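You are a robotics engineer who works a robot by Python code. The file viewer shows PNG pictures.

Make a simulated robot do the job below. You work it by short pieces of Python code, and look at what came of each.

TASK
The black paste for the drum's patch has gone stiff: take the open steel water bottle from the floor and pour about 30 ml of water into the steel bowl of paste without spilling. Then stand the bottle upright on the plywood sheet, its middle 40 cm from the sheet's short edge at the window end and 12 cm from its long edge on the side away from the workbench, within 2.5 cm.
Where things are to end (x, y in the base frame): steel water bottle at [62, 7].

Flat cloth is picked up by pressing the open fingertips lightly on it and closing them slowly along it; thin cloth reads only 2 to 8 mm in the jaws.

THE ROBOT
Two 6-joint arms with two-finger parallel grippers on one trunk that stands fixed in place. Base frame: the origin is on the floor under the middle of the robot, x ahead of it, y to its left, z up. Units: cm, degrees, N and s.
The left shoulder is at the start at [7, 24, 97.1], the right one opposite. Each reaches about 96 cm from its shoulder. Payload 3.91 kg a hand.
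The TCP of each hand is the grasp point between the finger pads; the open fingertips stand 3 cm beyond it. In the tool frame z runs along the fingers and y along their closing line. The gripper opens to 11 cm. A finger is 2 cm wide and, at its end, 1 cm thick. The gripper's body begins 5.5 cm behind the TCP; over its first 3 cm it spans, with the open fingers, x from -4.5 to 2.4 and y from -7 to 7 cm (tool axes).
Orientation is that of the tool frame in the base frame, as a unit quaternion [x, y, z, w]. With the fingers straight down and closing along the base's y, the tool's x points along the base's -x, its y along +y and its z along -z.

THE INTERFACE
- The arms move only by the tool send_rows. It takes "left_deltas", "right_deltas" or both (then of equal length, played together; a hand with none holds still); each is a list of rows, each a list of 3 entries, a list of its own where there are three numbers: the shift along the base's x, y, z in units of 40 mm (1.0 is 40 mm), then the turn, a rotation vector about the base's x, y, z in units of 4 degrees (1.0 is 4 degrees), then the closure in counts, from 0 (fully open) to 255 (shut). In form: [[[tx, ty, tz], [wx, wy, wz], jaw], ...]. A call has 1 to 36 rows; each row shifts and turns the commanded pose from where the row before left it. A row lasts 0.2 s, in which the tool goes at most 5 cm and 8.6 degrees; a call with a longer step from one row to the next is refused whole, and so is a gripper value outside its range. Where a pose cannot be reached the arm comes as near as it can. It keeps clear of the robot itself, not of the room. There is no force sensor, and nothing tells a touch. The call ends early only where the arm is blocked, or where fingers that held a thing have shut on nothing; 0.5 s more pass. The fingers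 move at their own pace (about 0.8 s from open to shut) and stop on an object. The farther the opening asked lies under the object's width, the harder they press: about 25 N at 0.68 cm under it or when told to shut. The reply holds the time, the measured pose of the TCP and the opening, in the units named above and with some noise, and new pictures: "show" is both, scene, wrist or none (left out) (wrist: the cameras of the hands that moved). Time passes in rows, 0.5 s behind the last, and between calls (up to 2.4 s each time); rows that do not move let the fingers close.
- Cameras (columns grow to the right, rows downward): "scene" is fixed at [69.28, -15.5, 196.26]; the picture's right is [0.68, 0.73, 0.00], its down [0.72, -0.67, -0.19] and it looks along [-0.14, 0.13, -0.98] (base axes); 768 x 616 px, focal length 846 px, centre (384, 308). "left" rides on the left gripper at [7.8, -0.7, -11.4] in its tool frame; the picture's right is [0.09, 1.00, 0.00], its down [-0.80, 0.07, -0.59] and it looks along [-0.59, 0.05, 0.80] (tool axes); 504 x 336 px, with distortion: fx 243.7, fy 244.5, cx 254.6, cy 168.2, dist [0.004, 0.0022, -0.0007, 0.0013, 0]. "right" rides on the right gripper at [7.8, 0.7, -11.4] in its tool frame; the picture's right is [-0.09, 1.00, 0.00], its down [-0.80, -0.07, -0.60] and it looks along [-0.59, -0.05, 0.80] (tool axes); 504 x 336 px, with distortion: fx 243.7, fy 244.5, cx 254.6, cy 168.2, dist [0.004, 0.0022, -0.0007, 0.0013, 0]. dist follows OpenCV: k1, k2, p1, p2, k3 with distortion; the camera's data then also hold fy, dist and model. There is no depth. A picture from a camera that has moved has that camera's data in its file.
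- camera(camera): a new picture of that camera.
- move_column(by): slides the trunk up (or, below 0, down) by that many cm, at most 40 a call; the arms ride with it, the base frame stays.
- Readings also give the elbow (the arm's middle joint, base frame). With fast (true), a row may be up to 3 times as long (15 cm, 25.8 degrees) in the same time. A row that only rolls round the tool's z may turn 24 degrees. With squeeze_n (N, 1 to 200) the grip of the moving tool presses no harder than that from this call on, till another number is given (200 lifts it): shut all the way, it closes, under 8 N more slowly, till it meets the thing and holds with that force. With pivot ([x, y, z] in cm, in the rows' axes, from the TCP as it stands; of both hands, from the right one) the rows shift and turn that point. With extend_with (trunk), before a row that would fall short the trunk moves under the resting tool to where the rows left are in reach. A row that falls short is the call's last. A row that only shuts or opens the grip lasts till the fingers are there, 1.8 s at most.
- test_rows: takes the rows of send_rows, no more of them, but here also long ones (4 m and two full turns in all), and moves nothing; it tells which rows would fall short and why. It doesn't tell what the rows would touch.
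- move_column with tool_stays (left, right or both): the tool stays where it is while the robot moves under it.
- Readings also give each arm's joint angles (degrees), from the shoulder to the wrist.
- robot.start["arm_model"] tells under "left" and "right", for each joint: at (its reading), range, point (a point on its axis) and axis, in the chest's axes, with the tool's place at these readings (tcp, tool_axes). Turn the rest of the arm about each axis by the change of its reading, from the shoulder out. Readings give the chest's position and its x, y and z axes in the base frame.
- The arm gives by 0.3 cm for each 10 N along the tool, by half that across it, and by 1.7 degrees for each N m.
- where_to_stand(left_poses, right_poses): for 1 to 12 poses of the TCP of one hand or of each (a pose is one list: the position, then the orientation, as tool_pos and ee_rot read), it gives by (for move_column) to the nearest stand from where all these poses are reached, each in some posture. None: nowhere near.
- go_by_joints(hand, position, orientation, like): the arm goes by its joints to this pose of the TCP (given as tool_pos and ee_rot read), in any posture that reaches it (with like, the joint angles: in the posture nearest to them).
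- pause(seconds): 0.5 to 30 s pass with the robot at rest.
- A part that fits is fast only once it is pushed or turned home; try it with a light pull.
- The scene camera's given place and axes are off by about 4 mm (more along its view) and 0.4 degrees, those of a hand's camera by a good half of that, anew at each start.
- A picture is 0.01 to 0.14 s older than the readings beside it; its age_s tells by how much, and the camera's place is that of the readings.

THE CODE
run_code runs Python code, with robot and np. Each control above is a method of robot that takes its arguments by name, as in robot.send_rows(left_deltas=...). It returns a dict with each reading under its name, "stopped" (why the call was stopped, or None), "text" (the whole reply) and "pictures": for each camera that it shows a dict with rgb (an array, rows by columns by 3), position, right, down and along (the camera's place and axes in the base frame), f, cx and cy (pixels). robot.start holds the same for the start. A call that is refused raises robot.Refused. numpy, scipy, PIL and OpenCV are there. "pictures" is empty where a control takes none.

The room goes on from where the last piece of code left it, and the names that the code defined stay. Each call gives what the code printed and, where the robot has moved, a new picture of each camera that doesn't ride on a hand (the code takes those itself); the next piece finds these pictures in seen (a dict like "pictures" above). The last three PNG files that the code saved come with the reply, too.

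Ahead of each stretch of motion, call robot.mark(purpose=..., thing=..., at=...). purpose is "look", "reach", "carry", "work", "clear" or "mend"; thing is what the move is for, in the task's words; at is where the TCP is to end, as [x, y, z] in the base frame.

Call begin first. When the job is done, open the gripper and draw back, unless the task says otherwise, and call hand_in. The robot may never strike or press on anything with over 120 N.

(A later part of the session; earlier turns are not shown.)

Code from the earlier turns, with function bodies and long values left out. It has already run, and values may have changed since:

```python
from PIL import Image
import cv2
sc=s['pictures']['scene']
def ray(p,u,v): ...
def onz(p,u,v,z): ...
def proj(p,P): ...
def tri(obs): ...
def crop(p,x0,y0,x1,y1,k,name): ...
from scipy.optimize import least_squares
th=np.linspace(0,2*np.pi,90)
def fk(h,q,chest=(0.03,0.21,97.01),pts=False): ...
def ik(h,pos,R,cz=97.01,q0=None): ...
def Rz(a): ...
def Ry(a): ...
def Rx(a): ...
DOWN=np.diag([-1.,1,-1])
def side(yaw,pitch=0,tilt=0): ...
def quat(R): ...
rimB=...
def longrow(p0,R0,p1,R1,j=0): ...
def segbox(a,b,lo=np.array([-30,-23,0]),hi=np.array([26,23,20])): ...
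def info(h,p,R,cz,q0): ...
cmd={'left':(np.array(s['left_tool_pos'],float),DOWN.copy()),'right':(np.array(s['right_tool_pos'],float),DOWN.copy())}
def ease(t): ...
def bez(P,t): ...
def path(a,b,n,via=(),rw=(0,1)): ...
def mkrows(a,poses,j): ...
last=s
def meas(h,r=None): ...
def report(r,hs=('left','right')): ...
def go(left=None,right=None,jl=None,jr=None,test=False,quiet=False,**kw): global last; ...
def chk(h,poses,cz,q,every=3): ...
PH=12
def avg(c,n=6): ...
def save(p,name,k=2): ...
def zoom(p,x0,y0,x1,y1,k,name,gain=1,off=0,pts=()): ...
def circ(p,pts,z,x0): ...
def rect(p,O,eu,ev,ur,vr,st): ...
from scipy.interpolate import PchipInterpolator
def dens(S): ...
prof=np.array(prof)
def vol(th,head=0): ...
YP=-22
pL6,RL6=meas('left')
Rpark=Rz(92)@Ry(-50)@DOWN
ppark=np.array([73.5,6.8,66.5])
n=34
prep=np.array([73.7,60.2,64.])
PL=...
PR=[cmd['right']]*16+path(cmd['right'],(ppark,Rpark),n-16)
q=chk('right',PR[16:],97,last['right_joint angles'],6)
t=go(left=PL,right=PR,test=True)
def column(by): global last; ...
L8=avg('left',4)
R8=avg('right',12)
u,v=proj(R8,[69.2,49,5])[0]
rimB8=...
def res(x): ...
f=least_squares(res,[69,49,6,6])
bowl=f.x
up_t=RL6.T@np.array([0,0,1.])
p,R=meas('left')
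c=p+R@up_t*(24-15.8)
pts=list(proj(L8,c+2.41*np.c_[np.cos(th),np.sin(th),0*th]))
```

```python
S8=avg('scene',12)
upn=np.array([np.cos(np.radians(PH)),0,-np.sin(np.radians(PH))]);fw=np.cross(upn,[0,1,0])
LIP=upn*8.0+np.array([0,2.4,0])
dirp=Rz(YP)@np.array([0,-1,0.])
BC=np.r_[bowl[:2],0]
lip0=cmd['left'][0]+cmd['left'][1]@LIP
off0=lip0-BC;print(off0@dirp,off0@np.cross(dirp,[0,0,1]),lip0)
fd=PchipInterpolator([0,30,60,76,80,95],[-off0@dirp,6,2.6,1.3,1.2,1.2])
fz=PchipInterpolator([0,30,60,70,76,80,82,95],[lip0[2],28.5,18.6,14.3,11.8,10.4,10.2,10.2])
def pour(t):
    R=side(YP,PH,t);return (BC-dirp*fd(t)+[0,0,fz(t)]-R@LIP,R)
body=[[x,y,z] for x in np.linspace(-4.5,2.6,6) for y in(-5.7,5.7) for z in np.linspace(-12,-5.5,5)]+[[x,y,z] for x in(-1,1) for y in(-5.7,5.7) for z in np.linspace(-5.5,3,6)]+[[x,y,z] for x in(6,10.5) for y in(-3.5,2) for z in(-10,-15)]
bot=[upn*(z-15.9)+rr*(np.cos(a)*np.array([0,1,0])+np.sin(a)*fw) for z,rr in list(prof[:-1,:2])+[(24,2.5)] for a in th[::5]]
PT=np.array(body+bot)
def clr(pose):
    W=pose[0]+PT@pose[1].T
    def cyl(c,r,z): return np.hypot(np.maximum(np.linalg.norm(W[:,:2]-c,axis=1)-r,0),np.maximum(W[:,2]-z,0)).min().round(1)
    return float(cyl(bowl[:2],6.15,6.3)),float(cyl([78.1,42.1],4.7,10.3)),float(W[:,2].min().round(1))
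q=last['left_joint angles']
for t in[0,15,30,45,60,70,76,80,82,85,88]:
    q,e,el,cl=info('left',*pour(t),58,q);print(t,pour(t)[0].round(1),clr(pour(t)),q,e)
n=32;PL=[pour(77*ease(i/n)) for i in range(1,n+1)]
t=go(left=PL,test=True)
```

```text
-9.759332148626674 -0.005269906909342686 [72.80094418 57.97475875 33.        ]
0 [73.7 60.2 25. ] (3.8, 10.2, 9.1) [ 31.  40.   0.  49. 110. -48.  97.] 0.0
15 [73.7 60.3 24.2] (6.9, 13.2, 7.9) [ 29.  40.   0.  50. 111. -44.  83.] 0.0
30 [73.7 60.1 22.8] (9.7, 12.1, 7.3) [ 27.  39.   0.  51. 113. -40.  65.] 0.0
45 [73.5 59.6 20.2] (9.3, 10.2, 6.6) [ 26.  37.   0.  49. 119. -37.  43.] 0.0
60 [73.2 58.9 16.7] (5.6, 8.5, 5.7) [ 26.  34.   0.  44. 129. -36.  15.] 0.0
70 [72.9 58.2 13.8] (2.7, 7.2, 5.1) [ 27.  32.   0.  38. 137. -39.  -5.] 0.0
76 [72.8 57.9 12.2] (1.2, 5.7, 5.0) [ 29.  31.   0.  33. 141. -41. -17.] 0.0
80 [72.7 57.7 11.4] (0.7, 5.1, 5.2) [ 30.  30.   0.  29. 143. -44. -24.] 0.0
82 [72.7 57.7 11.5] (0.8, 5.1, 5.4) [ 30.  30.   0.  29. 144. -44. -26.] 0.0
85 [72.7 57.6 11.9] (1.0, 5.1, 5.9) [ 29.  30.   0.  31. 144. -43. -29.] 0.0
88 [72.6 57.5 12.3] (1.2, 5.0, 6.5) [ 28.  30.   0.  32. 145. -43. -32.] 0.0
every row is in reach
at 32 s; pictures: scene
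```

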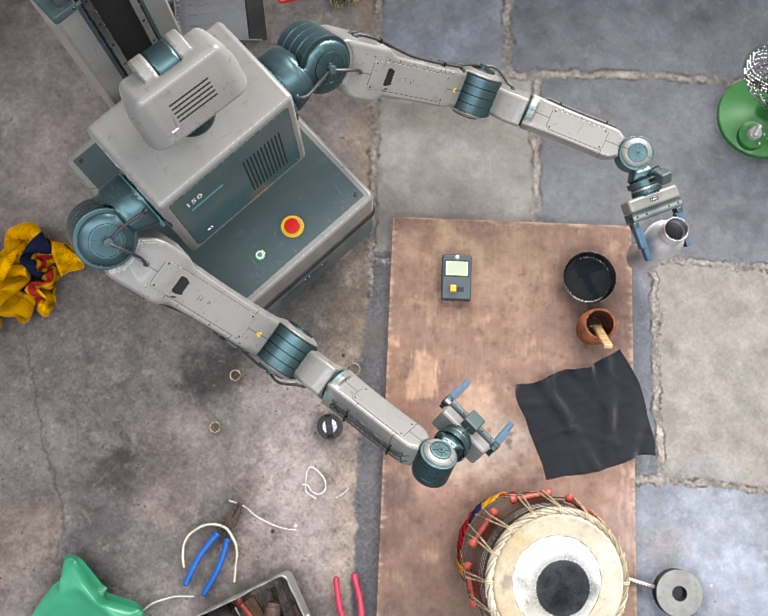

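```python
fd=PchipInterpolator([0,30,60,76,79,95],[-off0@dirp,6,2.6,1.55,1.5,1.5])
fz=PchipInterpolator([0,30,60,70,76,79,80.5,95],[lip0[2],28.5,18.6,14.4,12.1,11.15,11.0,11.0])
print([clr(pour(t)) for t in(76,78,80,82)])
n=32;PL=[pour(77*ease(i/n)) for i in range(1,n+1)]
robot.mark(purpose='work',thing='pour water into the steel bowl of paste',at=pour(82)[0].tolist())
r=go(left=PL);tilt=77
def look(n=6):
    Lp=avg('left',n);Rp=avg('right',n);Sp=avg('scene',n)
    save(Lp,'a.png',2)
    def z(p,x0,y0,x1,y1,k): return np.clip(cv2.resize(p['f32'][y0:y1,x0:x1],None,fx=k,fy=k,interpolation=cv2.INTER_CUBIC),0,255).astype(np.uint8)
    Image.fromarray(np.hstack([z(Rp,238,52,318,132,9)[::-1,::-1],z(Sp,555,232,635,312,9)])).save('b.png')
    return Lp,Rp,Sp
V77=look()
```

```text
[(1.6, 6.0, 5.3), (1.3, 5.6, 5.4), (1.2, 5.5, 5.8), (1.3, 5.4, 6.2)]
t 39.4 stopped None chest [0.27, 0.22, 58.03]
left [72.63 57.98 12.4 ] err [-0.2  -0.09  0.13] [-0.47  0.2   0.01] w 7.82 [27.7, 31.5, 0.0, 34.8, 140.8, -40.9, -16.3]
at 39 s; pictures: scene, a.png, b.png
```

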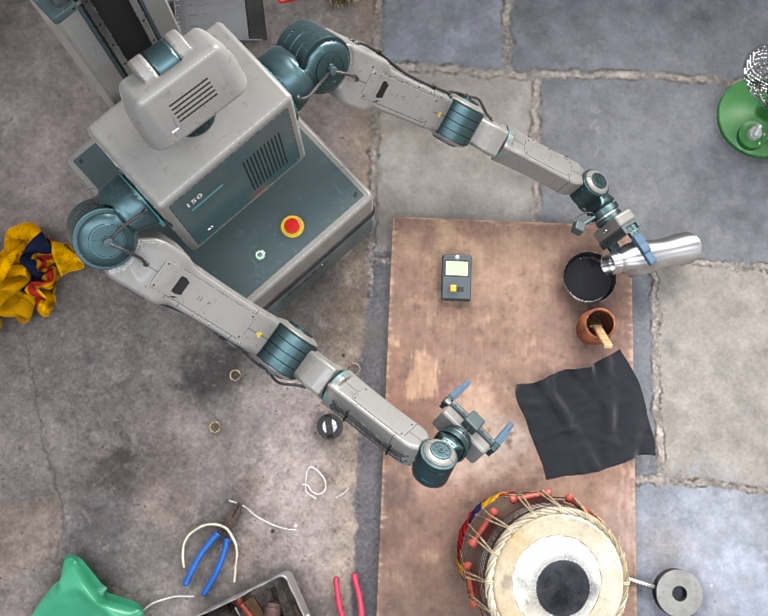

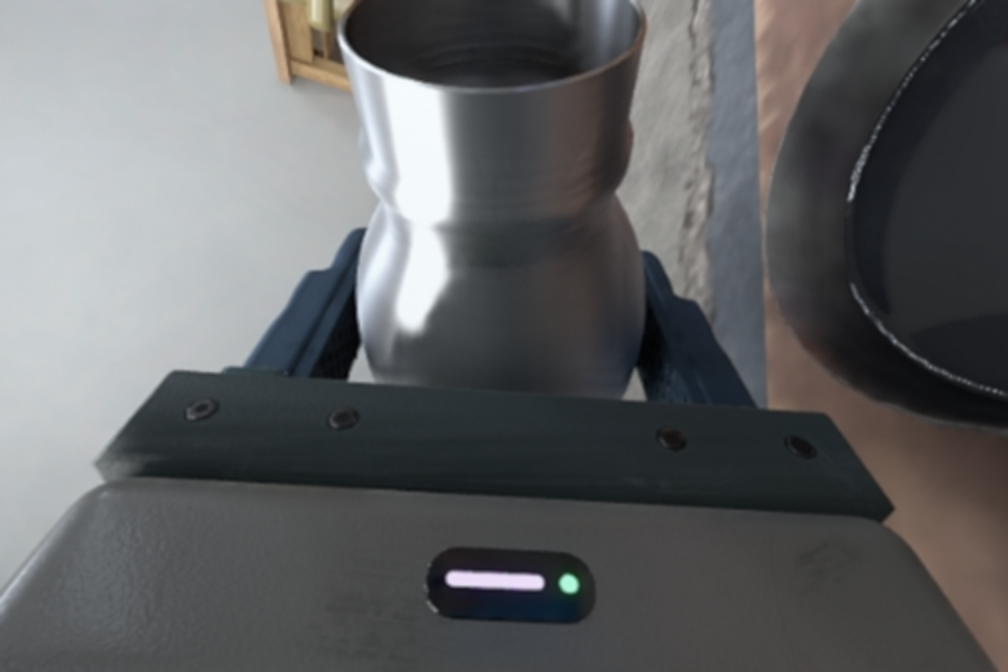

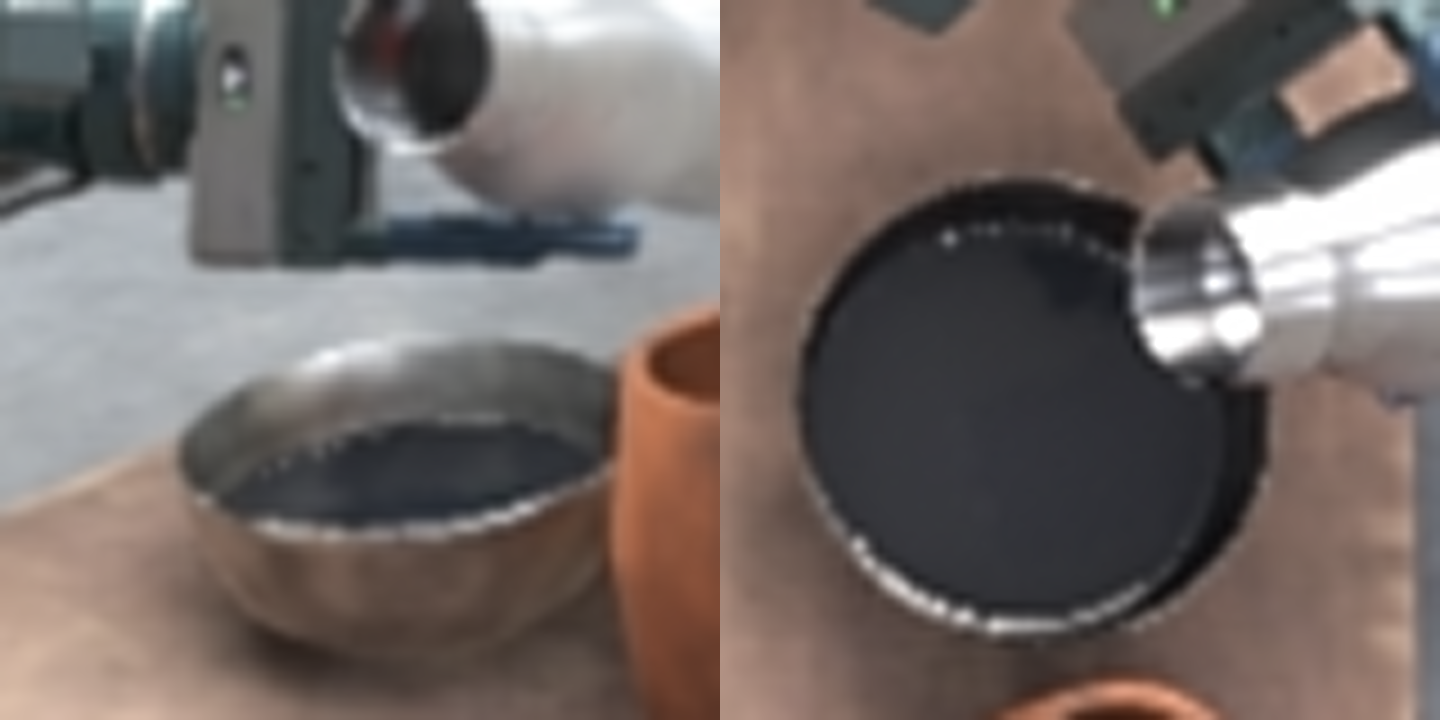

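```python
Lp,Rp,Sp=V77
zoom(Lp,160,0,340,200,6,'a.png',1.3)
zoom(Sp,590,215,720,295,9,'b.png',1)
zoom(Rp,200,85,310,150,10,'c.png',1)
```

```text
at 39 s; pictures: a.png, b.png, c.png
```

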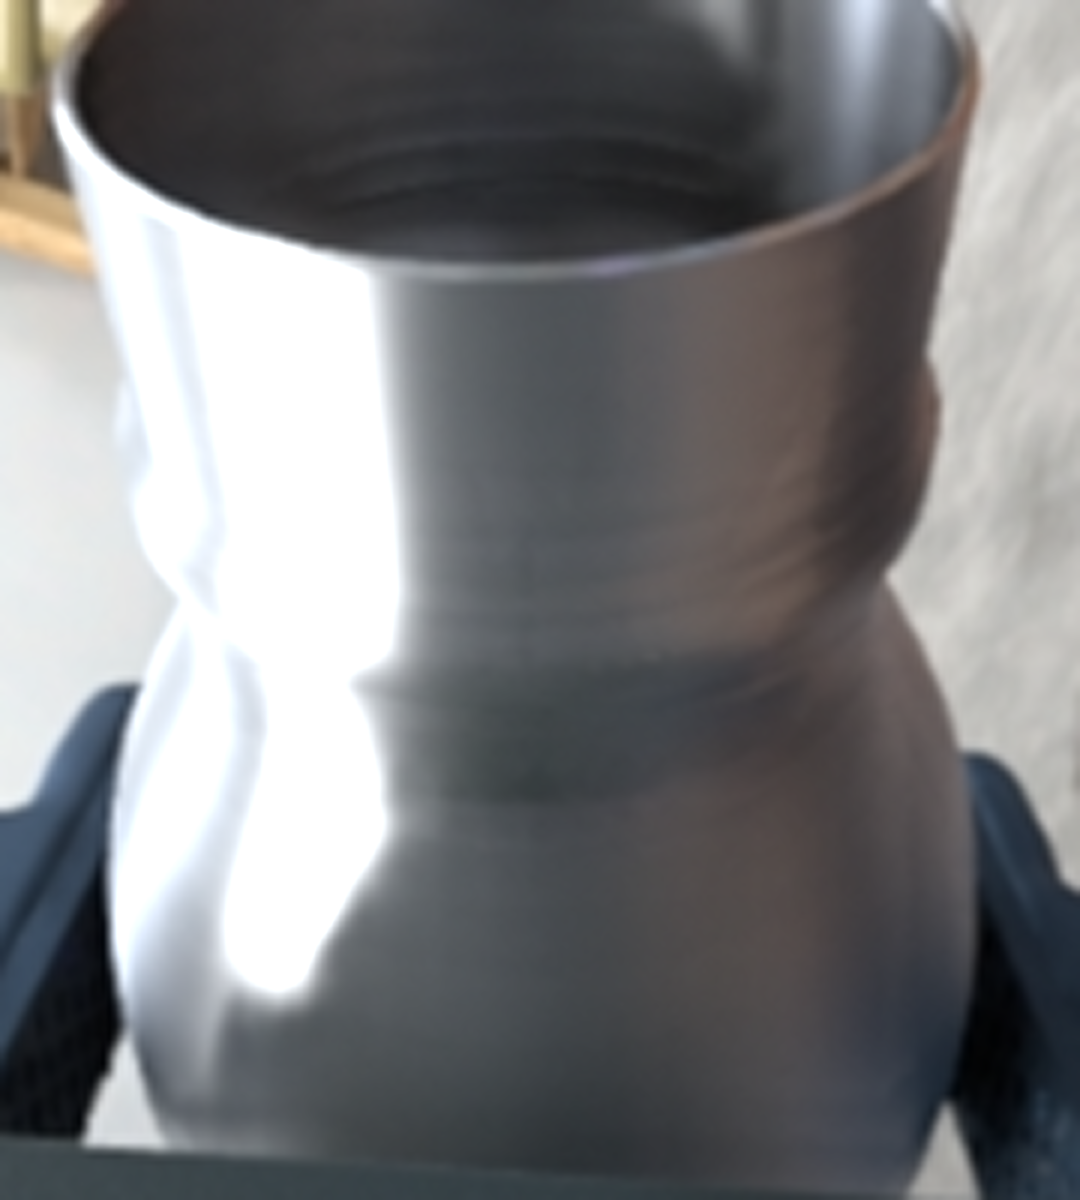

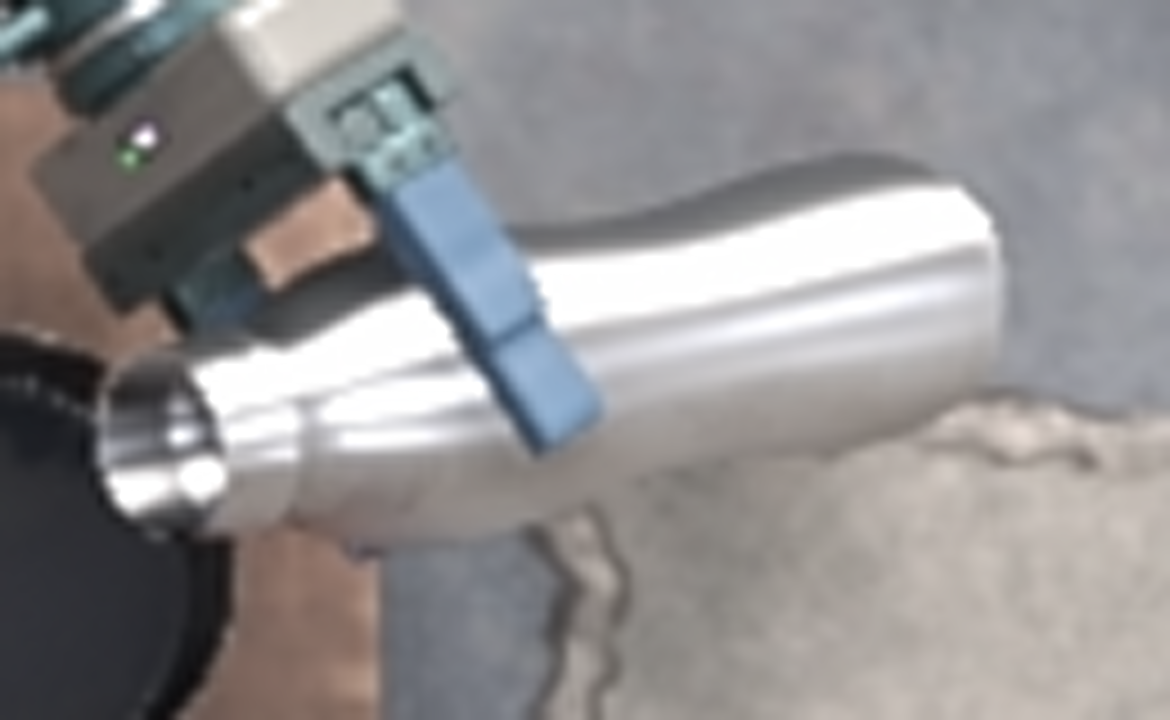

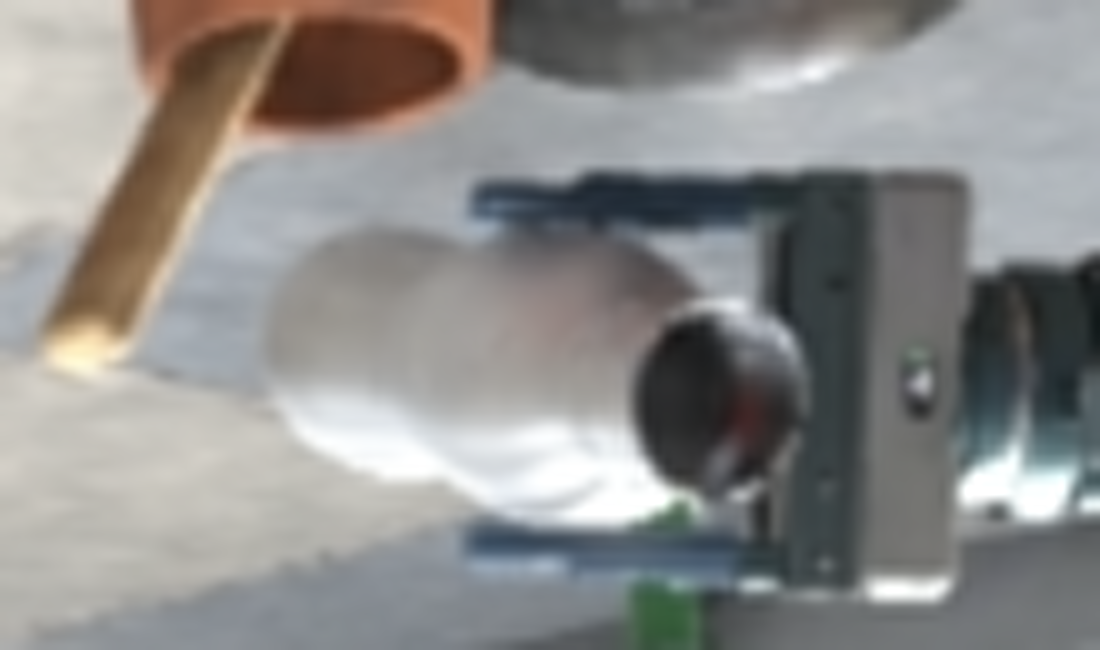

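```python
rimL77=np.array([(95,5),(62,95),(100,172),(200,228),(350,263),(520,272),(700,253),(840,210),(935,150),(972,70),(945,5)])/6+[160,0]
rimL8=np.array([(245,5),(350,42),(500,72),(650,97),(800,104),(920,94),(1010,62),(1040,15)])/6+[170,0]
silL77=np.array([(140,690),(110,850),(118,1000),(160,1130),(930,660),(972,800),(975,950),(945,1100)])/6+[160,0]
silS77=np.array([(340,255),(600,225),(720,185),(850,150),(420,547),(540,520),(700,468),(850,450)])/9+[590,215]
rimS77=np.array([(100,430),(135,358),(190,375),(226,465),(185,535),(130,512)])/9+[590,215]
rimR77=np.array([(632,400),(660,325),(725,300),(790,330),(810,400),(780,475),(715,497),(660,470)])/10+[200,85]
silR77=np.array([(263,340),(300,260),(390,228),(290,430),(390,480),(500,512),(620,232)])/10+[200,85]
pz=np.r_[prof[:-1,0],22,23,23.9];pr=np.r_[prof[:-1,1],2.45,2.45,2.45]
def rimres(p,pts,c,a,r0=2.41):
    o=[]
    for u,v in pts:
        O,d=ray(p,u,v);X=O+d*((c-O)@a)/(d@a);e=X-c;Y=c+e/np.linalg.norm(e)*r0
        n=np.cross(np.cross(a,e),d);n/=np.linalg.norm(n)
        o.append((Y-O)@n)
    return o
def silres(p,pts,c,a):
    o=[]
    for u,v in pts:
        O,d=ray(p,u,v);zs=np.arange(0,23.9,.1);cs=c+np.outer(zs-23.9,a)
        X=O+np.outer(((cs-O)@a)/(d@a),d)
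        # sample along ray for robustness
        s0=(c-12*a-O)@d;ss=np.arange(max(s0-16,1),s0+16,.1);X=O+np.outer(ss,d);zz_=(X-c)@a+23.9
        rr=np.linalg.norm(X-c-np.outer(zz_-23.9,a),axis=1)
        o.append(np.min(np.maximum(rr-np.interp(zz_,pz,pr),np.maximum(-zz_,zz_-23.9))))
    return o
def axis(t,az): t,az=np.radians([t,az]);return np.array([np.sin(t)*np.cos(az),np.sin(t)*np.sin(az),np.cos(t)])
p,R=meas('left')
def fitb(fn,x0): 
    f=least_squares(fn,x0,diff_step=1e-4);c=f.x[:3];a=axis(*f.x[3:5])
    print(f.x.round(2),'rms',np.sqrt(np.mean(f.fun**2)).round(3),'tool: rim',(R.T@(c-p)).round(2),'axis',(R.T@a).round(3),'bulge',(R.T@(c-8.2*a-p)).round(2));return f.x
x0=[68,50.5,14,75,-122]
xa=fitb(lambda x:rimres(Lp,rimL77,x[:3],axis(*x[3:]))+silres(Lp,silL77,x[:3],axis(*x[3:])),x0)
xb=fitb(lambda x:rimres(Sp,rimS77,x[:3],axis(*x[3:]))+silres(Sp,silS77,x[:3],axis(*x[3:]))+rimres(Rp,rimR77,x[:3],axis(*x[3:]))+silres(Rp,silR77,x[:3],axis(*x[3:])),x0)
for x in(xa,xb):
    a=axis(*x[3:]);dn=np.array([0,0,-1.])+a*a[2];dn/=np.linalg.norm(dn);print('lip',x[:3]+2.4*dn)
silL8=np.array([(375,215),(359,290),(362,350),(371,380),(645,220),(653,280),(646,350),(630,395)])/2
p,R=np.array([73.58,60.17,25.19]),side(YP,PH)
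fitb(lambda x:rimres(L8,rimL8,x[:3],axis(*x[3:]))+silres(L8,silL8,x[:3],axis(*x[3:])),[73.5,60,33,1,100])
zoom(Lp,370,0,504,225,5,'a.png',2)
```

```text
[  69.44   51.66   14.85   71.2  -118.29] rms 0.039 tool: rim [ 7.15 -0.73 -2.13] axis [ 0.947 -0.093 -0.308] bulge [-0.61  0.03  0.4 ]
[  69.59   50.75   15.18   71.75 -117.2 ] rms 0.261 tool: rim [ 8.07 -0.87 -1.83] axis [ 0.953 -0.084 -0.291] bulge [ 0.25 -0.19  0.55]
lip [69.06981789 50.97440467 12.57819578]
lip [69.24246276 50.08541221 12.90455081]
[ 73.51  60.44  33.11   1.5  120.1 ] rms 0.031 tool: rim [ 7.71 -0.22 -1.81] axis [ 0.974 -0.016 -0.228] bulge [-0.27 -0.09  0.06]
at 39 s; pictures: a.png
```

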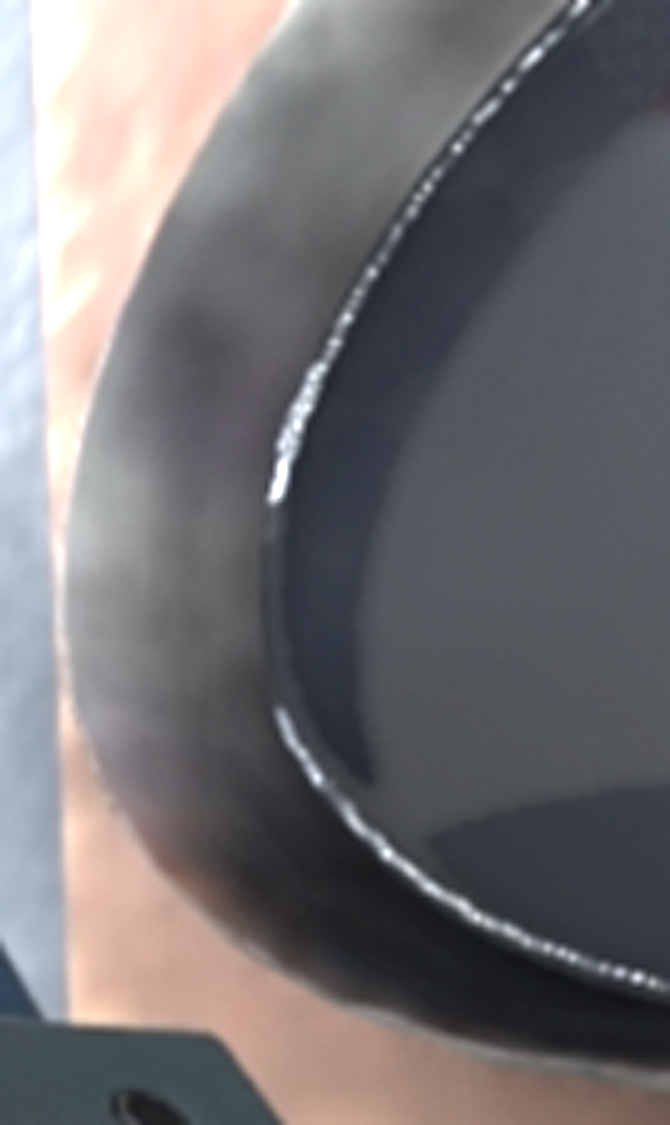

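```python
rimBL=np.array([(290,10),(232,85),(170,205),(122,320),(85,430),(66,560),(70,680),(100,780),(160,875),(240,945),(340,1003),(450,1040),(560,1066),(660,1080)])/5+[370,0]
menBL=np.array([(583,8),(487,112),(425,190),(370,278),(315,378),(277,490),(283,720),(320,782),(385,852),(480,917),(570,955),(660,984)])/5+[370,0]
Z=np.array([0,0,1.])
f=least_squares(lambda x:rimres(Lp,rimBL,x[:3],Z,6.08)+rimres(Lp,menBL,np.r_[x[:2],x[3]],Z,x[4]),[69,49,6.3,4,5.7]);print(f.x.round(3),f.fun.round(2))
bl=f.x
zoom(R8,240,50,305,100,16,'c.png',2.2,10,pts=np.vstack([proj(R8,np.c_[bowl[0]+rr*np.cos(th),bowl[1]+rr*np.sin(th),z+0*th]) for z,rr in[(6.27,6.08),(6.27-bl[2]+bl[3],bl[4]+.1),(1.2,3.5)]]))
```

```text
[68.971 49.869  5.523  3.408  5.271] [ 0.02  0.09  0.02 -0.04 -0.03 -0.05 -0.02 -0.    0.01  0.    0.01 -0.01
  0.    0.01 -0.02 -0.01 -0.01 -0.03  0.    0.02  0.07  0.03 -0.   -0.01
 -0.03 -0.01]
at 39 s; pictures: c.png
```

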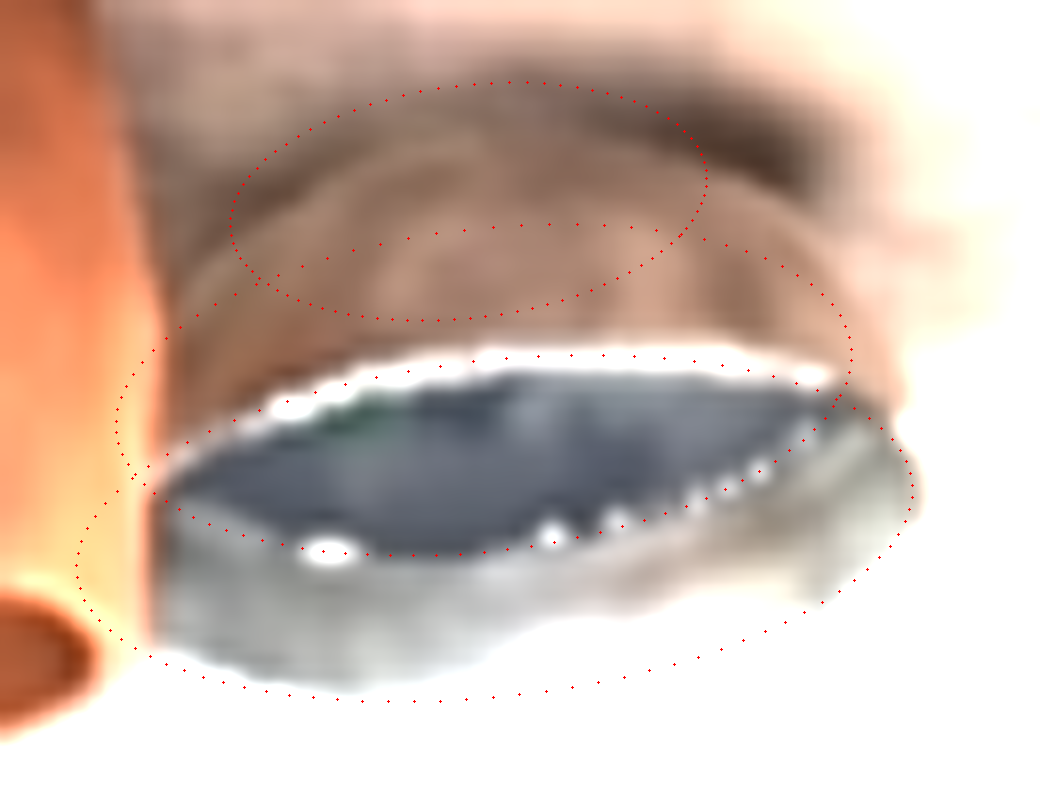

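```python
from scipy.ndimage import gaussian_filter1d as gf
AZ=np.radians(np.arange(-40,130,.5));DD=np.arange(-.8,3.0,.01)
def wall(d): return np.where(d<0,6.08,6.08-0.17*np.clip(d/.3,0,1)-0.13*d-0.082*d*d)
def unwrap(p,c):
    A,D=np.meshgrid(AZ,DD);Rr=wall(D)
    uv=proj(p,np.c_[(c[0]+Rr*np.cos(A)).ravel(),(c[1]+Rr*np.sin(A)).ravel(),(c[2]-D).ravel()]).reshape(A.shape+(2,)).astype(np.float32)-.5
    return cv2.remap(p.get('f32',p['rgb'].astype(np.float32)),uv[...,0],uv[...,1],cv2.INTER_CUBIC)
def gauge(p,show=None):
    U=unwrap(p,bl);g=U.mean(2);out=[]
    for a0 in (-10,5,20,35,75,90):
        m=(np.degrees(AZ)>=a0)&(np.degrees(AZ)<a0+15)
        col=U[:,m].mean(1);gg=g[:,m].mean(1)
        gr=np.linalg.norm(gf(col,4,axis=0,order=1),axis=1);i=np.argmax(gr*(np.abs(DD)<.5))
        rid=-gf(gg,5,order=2)*((DD>1.1)&(DD<2.7));j=np.argmax(rid)
        out.append((DD[i],DD[j]-DD[i]))
    if show: Image.fromarray(np.clip(cv2.resize(U,None,fx=3,fy=1.5)*2,0,255).astype(np.uint8)).save(show)
    return np.array(out).T.round(2)
print(gauge(Lp,'a.png'))
Ln=avg('left',1);print(gauge(Ln));print(np.abs(Ln['f32']-Lp['f32'])[0:100,170:330].mean())
```

```text
[[-0.02  0.02  0.03  0.05  0.04  0.06]
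 [ 2.15  2.1   2.07  2.14  2.09  2.07]]
[[-0.02  0.02  0.03  0.05  0.04  0.06]
 [ 2.15  2.1   2.07  2.14  2.09  2.07]]
0.97636807
at 39 s; pictures: a.png
```

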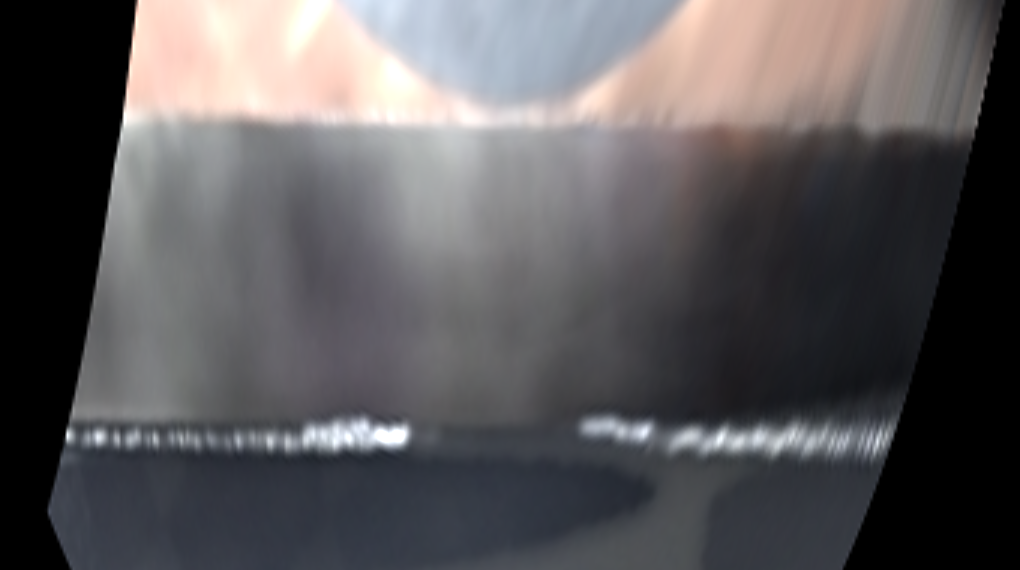

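```python
z77=float(fz(77))
fz=PchipInterpolator([0,30,60,70,77,81,84,86,100],[lip0[2],28.5,18.6,14.4,z77,10.8,10.4,10.3,10.3])
fd=PchipInterpolator([0,30,60,76,79,100],[-off0@dirp,6,2.6,1.55,1.5,1.5])
print([clr(pour(t)) for t in(80,82,84,86,88)])
def tiltto(t,n,**kw):
    global tilt
    r=go(left=[pour(tilt+(t-tilt)*(ease(i/n) if n>4 else i/n)) for i in range(1,n+1)],**kw);tilt=t;return r
def tooltilt(r):
    R=meas('left',r)[1];return np.degrees(np.arccos((R@upn)[2]))
r=tiltto(84,12);print(tooltilt(r))
V84=look();print(gauge(V84[0],'c.png'))
```

```text
[(1.2, 5.4, 5.8), (1.1, 5.3, 5.8), (1.2, 5.2, 5.9), (1.3, 5.2, 6.2), (1.4, 5.2, 6.6)]
t 42.3 stopped None chest [0.27, 0.22, 58.03]
left [72.79 57.86 11.97] err [ 0.01 -0.07  0.02] [-0.1   0.08 -0.11] w 7.82 [28.5, 30.9, 0.0, 32.4, 143.6, -42.6, -26.8]
83.87409927430681
[[-0.09 -0.03  0.01  0.02  0.02  0.03]
 [ 2.19  2.14  2.07  1.95  2.08  2.07]]
at 42 s; pictures: scene, a.png, b.png, c.png
```

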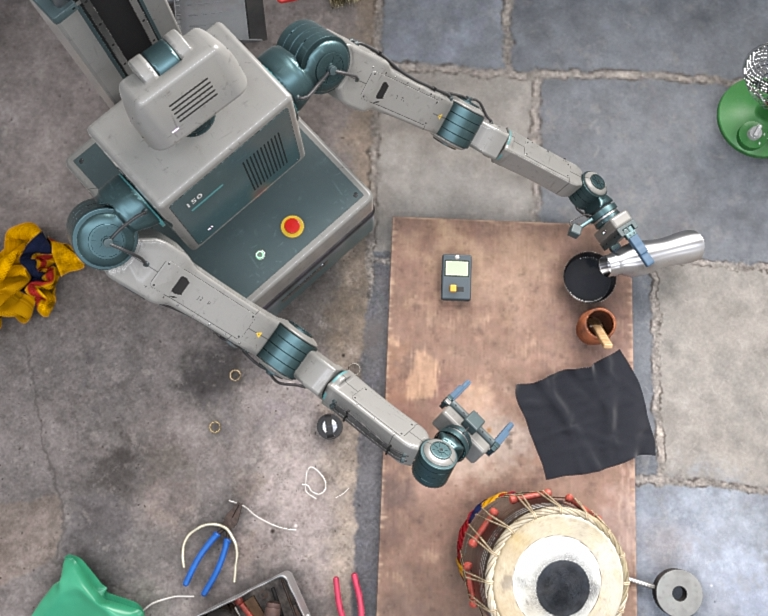

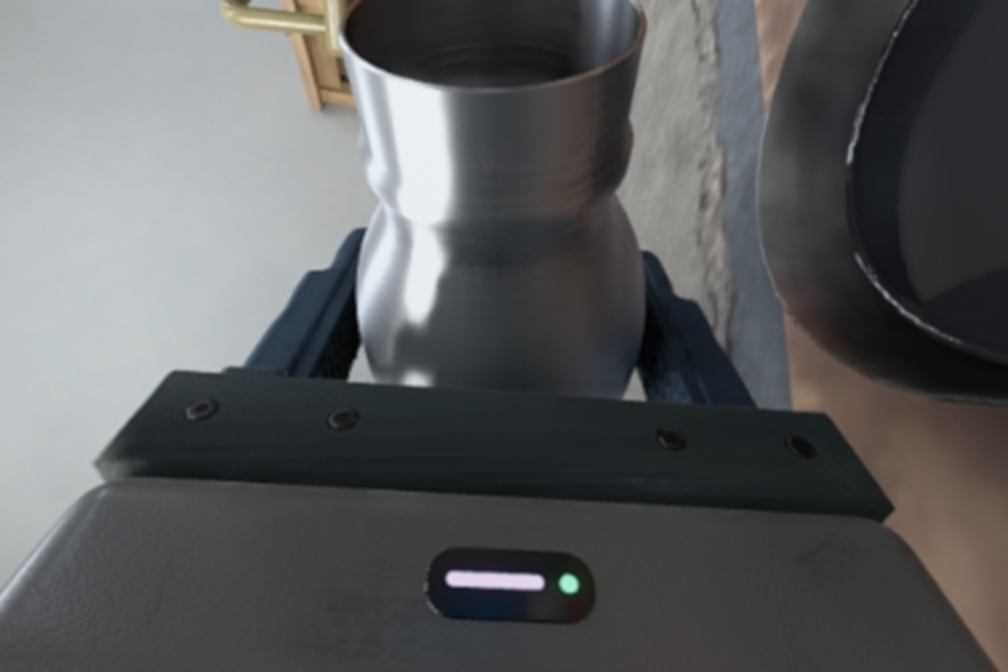

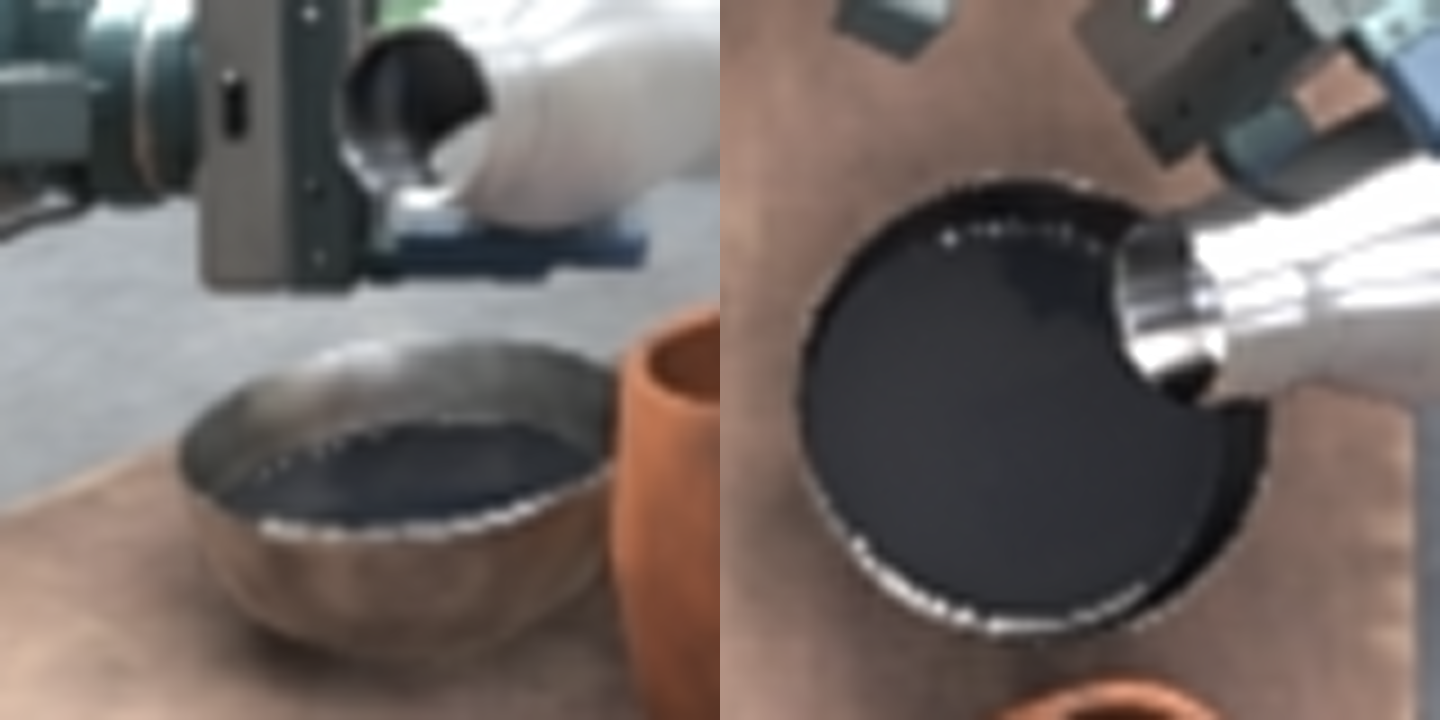

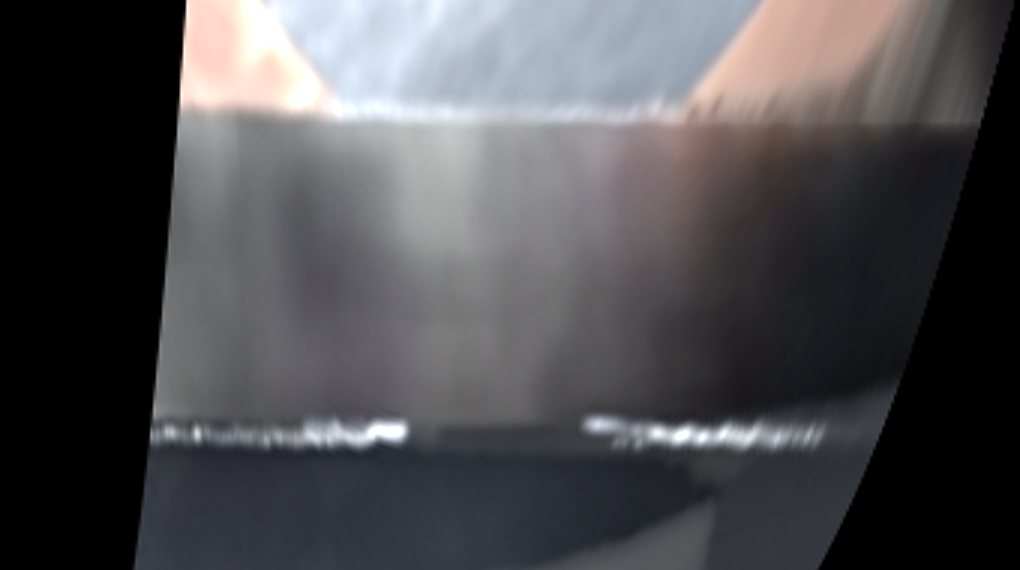

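```python
def ml(p):
    g=gauge(p)[1][[1,2,4,5]];dz=np.median(np.array([2.14,2.07,2.08,2.07])-g)
    return round(float(np.pi*(5.37+.225*dz)**2*dz),1)
r=tiltto(86,7);print(tooltilt(r))
V86=look();print(gauge(V86[0]),ml(V86[0]));zoom(V86[0],240,0,504,110,5,'c.png',1.6)
```

```text
t 44.6 stopped None chest [0.27, 0.22, 58.03]
left [72.6  57.95 12.02] err [-0.15  0.08 -0.12] [-0.22  0.28 -0.05] w 7.82 [28.3, 30.9, 0.0, 32.9, 144.2, -42.6, -28.9]
85.69007735075786
[[-0.11 -0.07 -0.04 -0.03 -0.11  0.02]
 [ 2.18  2.13  2.07  1.95  2.16  2.02]] 0.5
at 45 s; pictures: scene, a.png, b.png, c.png
```

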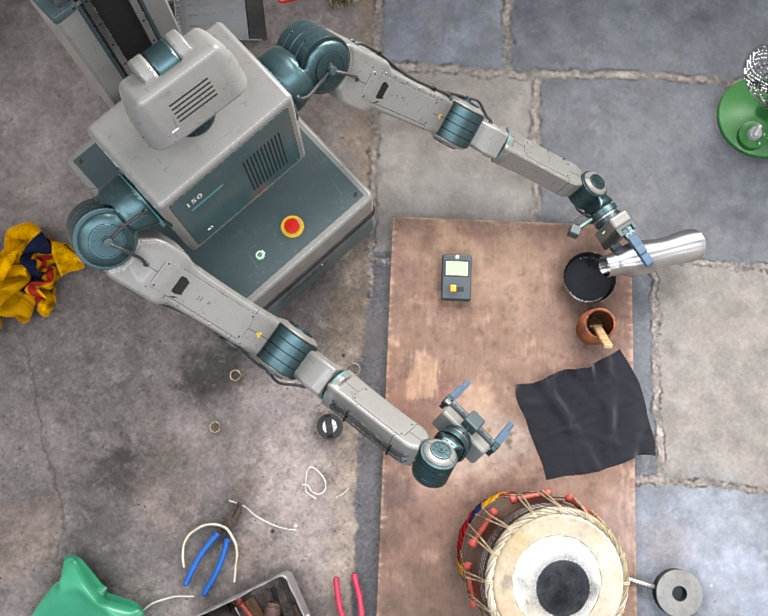

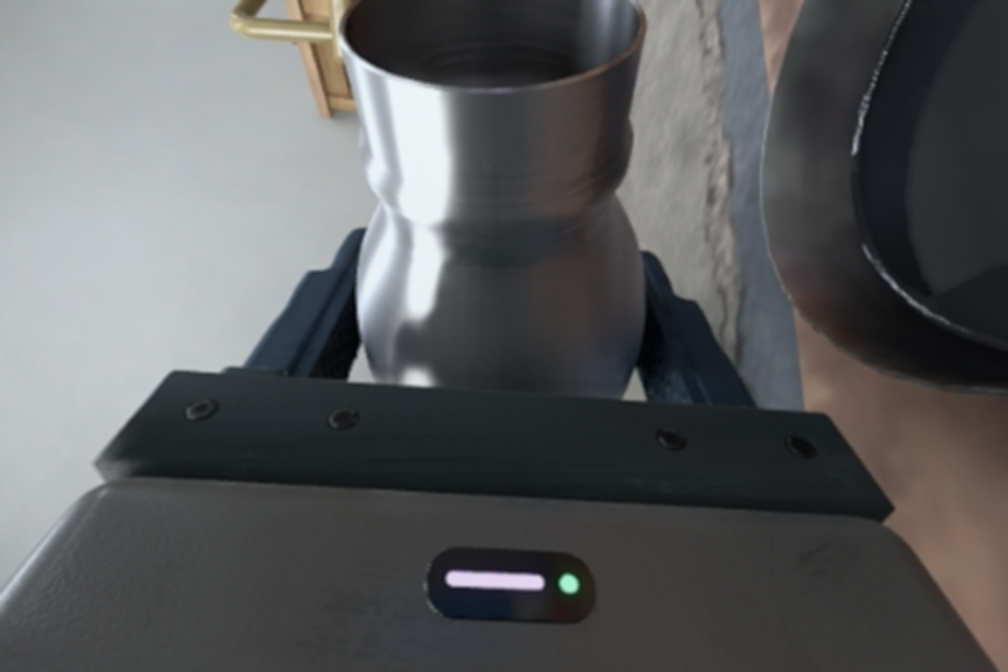

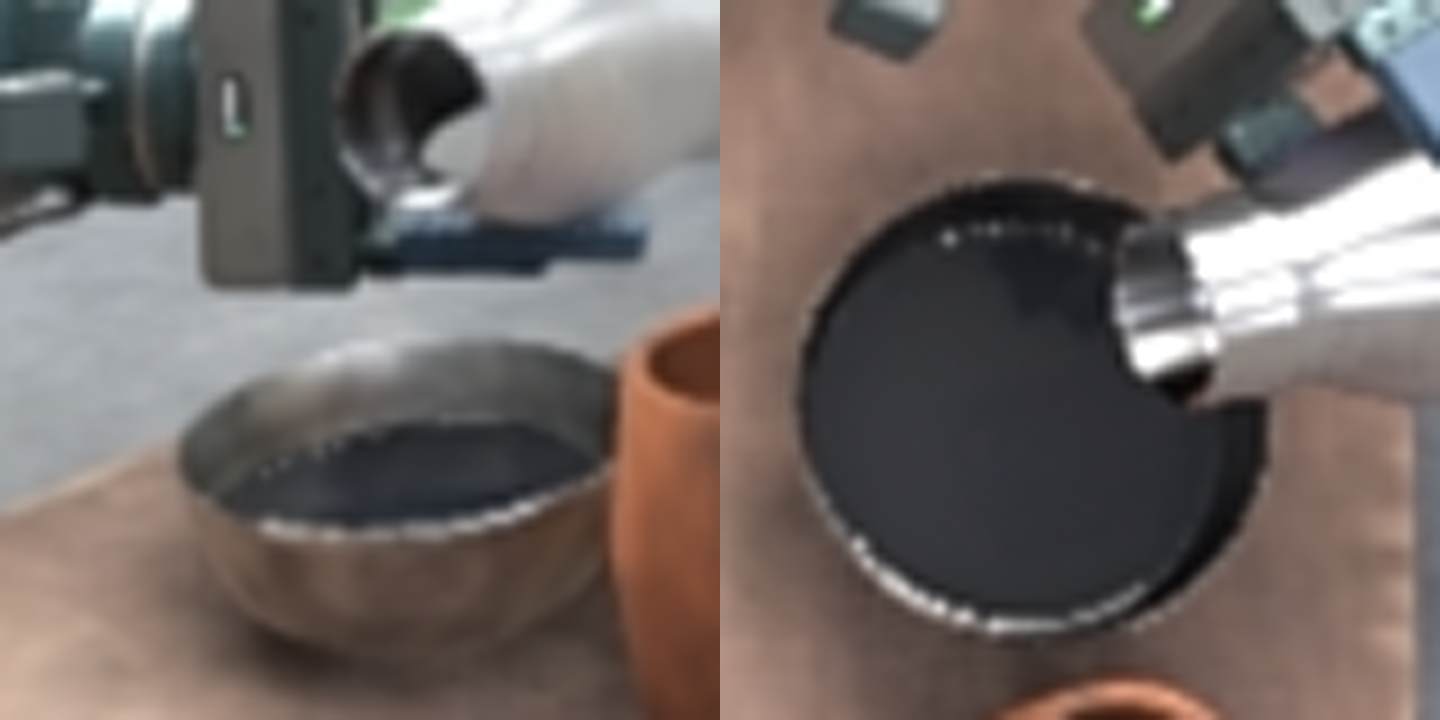

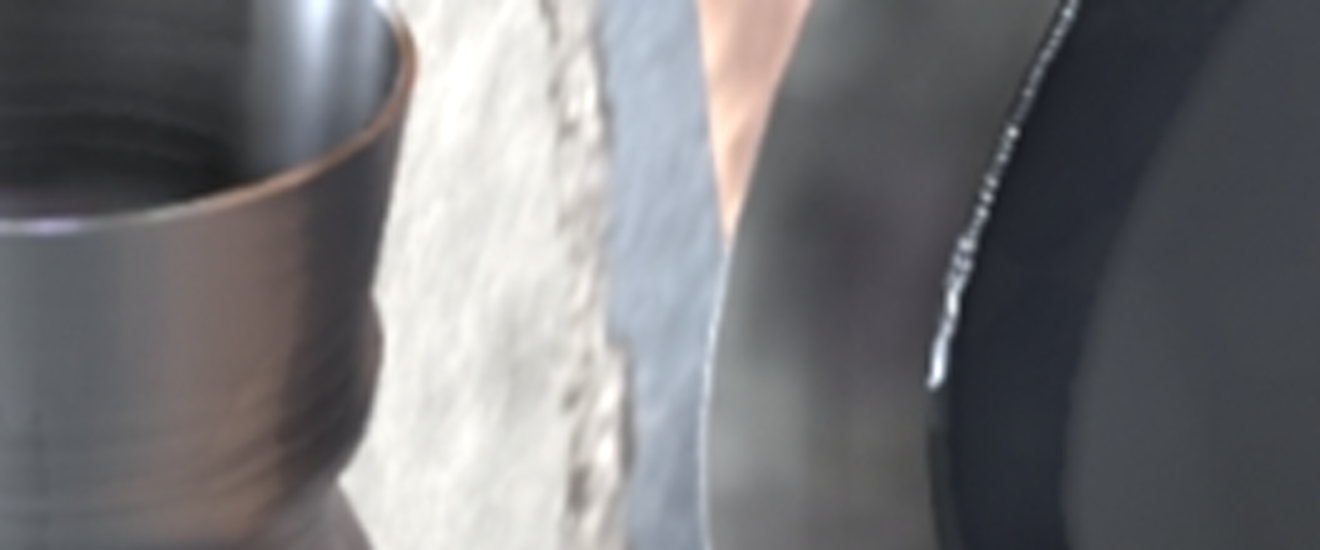

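```python
r=tiltto(87.1,4);print(tooltilt(r))
V87=look(4);print(gauge(V87[0]),ml(V87[0]));zoom(V87[0],240,0,504,110,5,'c.png',1.6)
```

```text
t 45.9 stopped None chest [0.27, 0.22, 58.03]
left [72.61 57.72 12.38] err [-0.13 -0.12  0.09] [-0.29  0.33  0.01] w 7.82 [28.1, 30.9, 0.0, 33.4, 144.4, -42.4, -29.9]
86.70644571838092
[[-0.16 -0.12 -0.08 -0.07 -0.11  0.02]
 [ 2.19  2.15  2.07  1.96  2.15  2.03]] -0.5
at 46 s; pictures: scene, a.png, b.png, c.png
```

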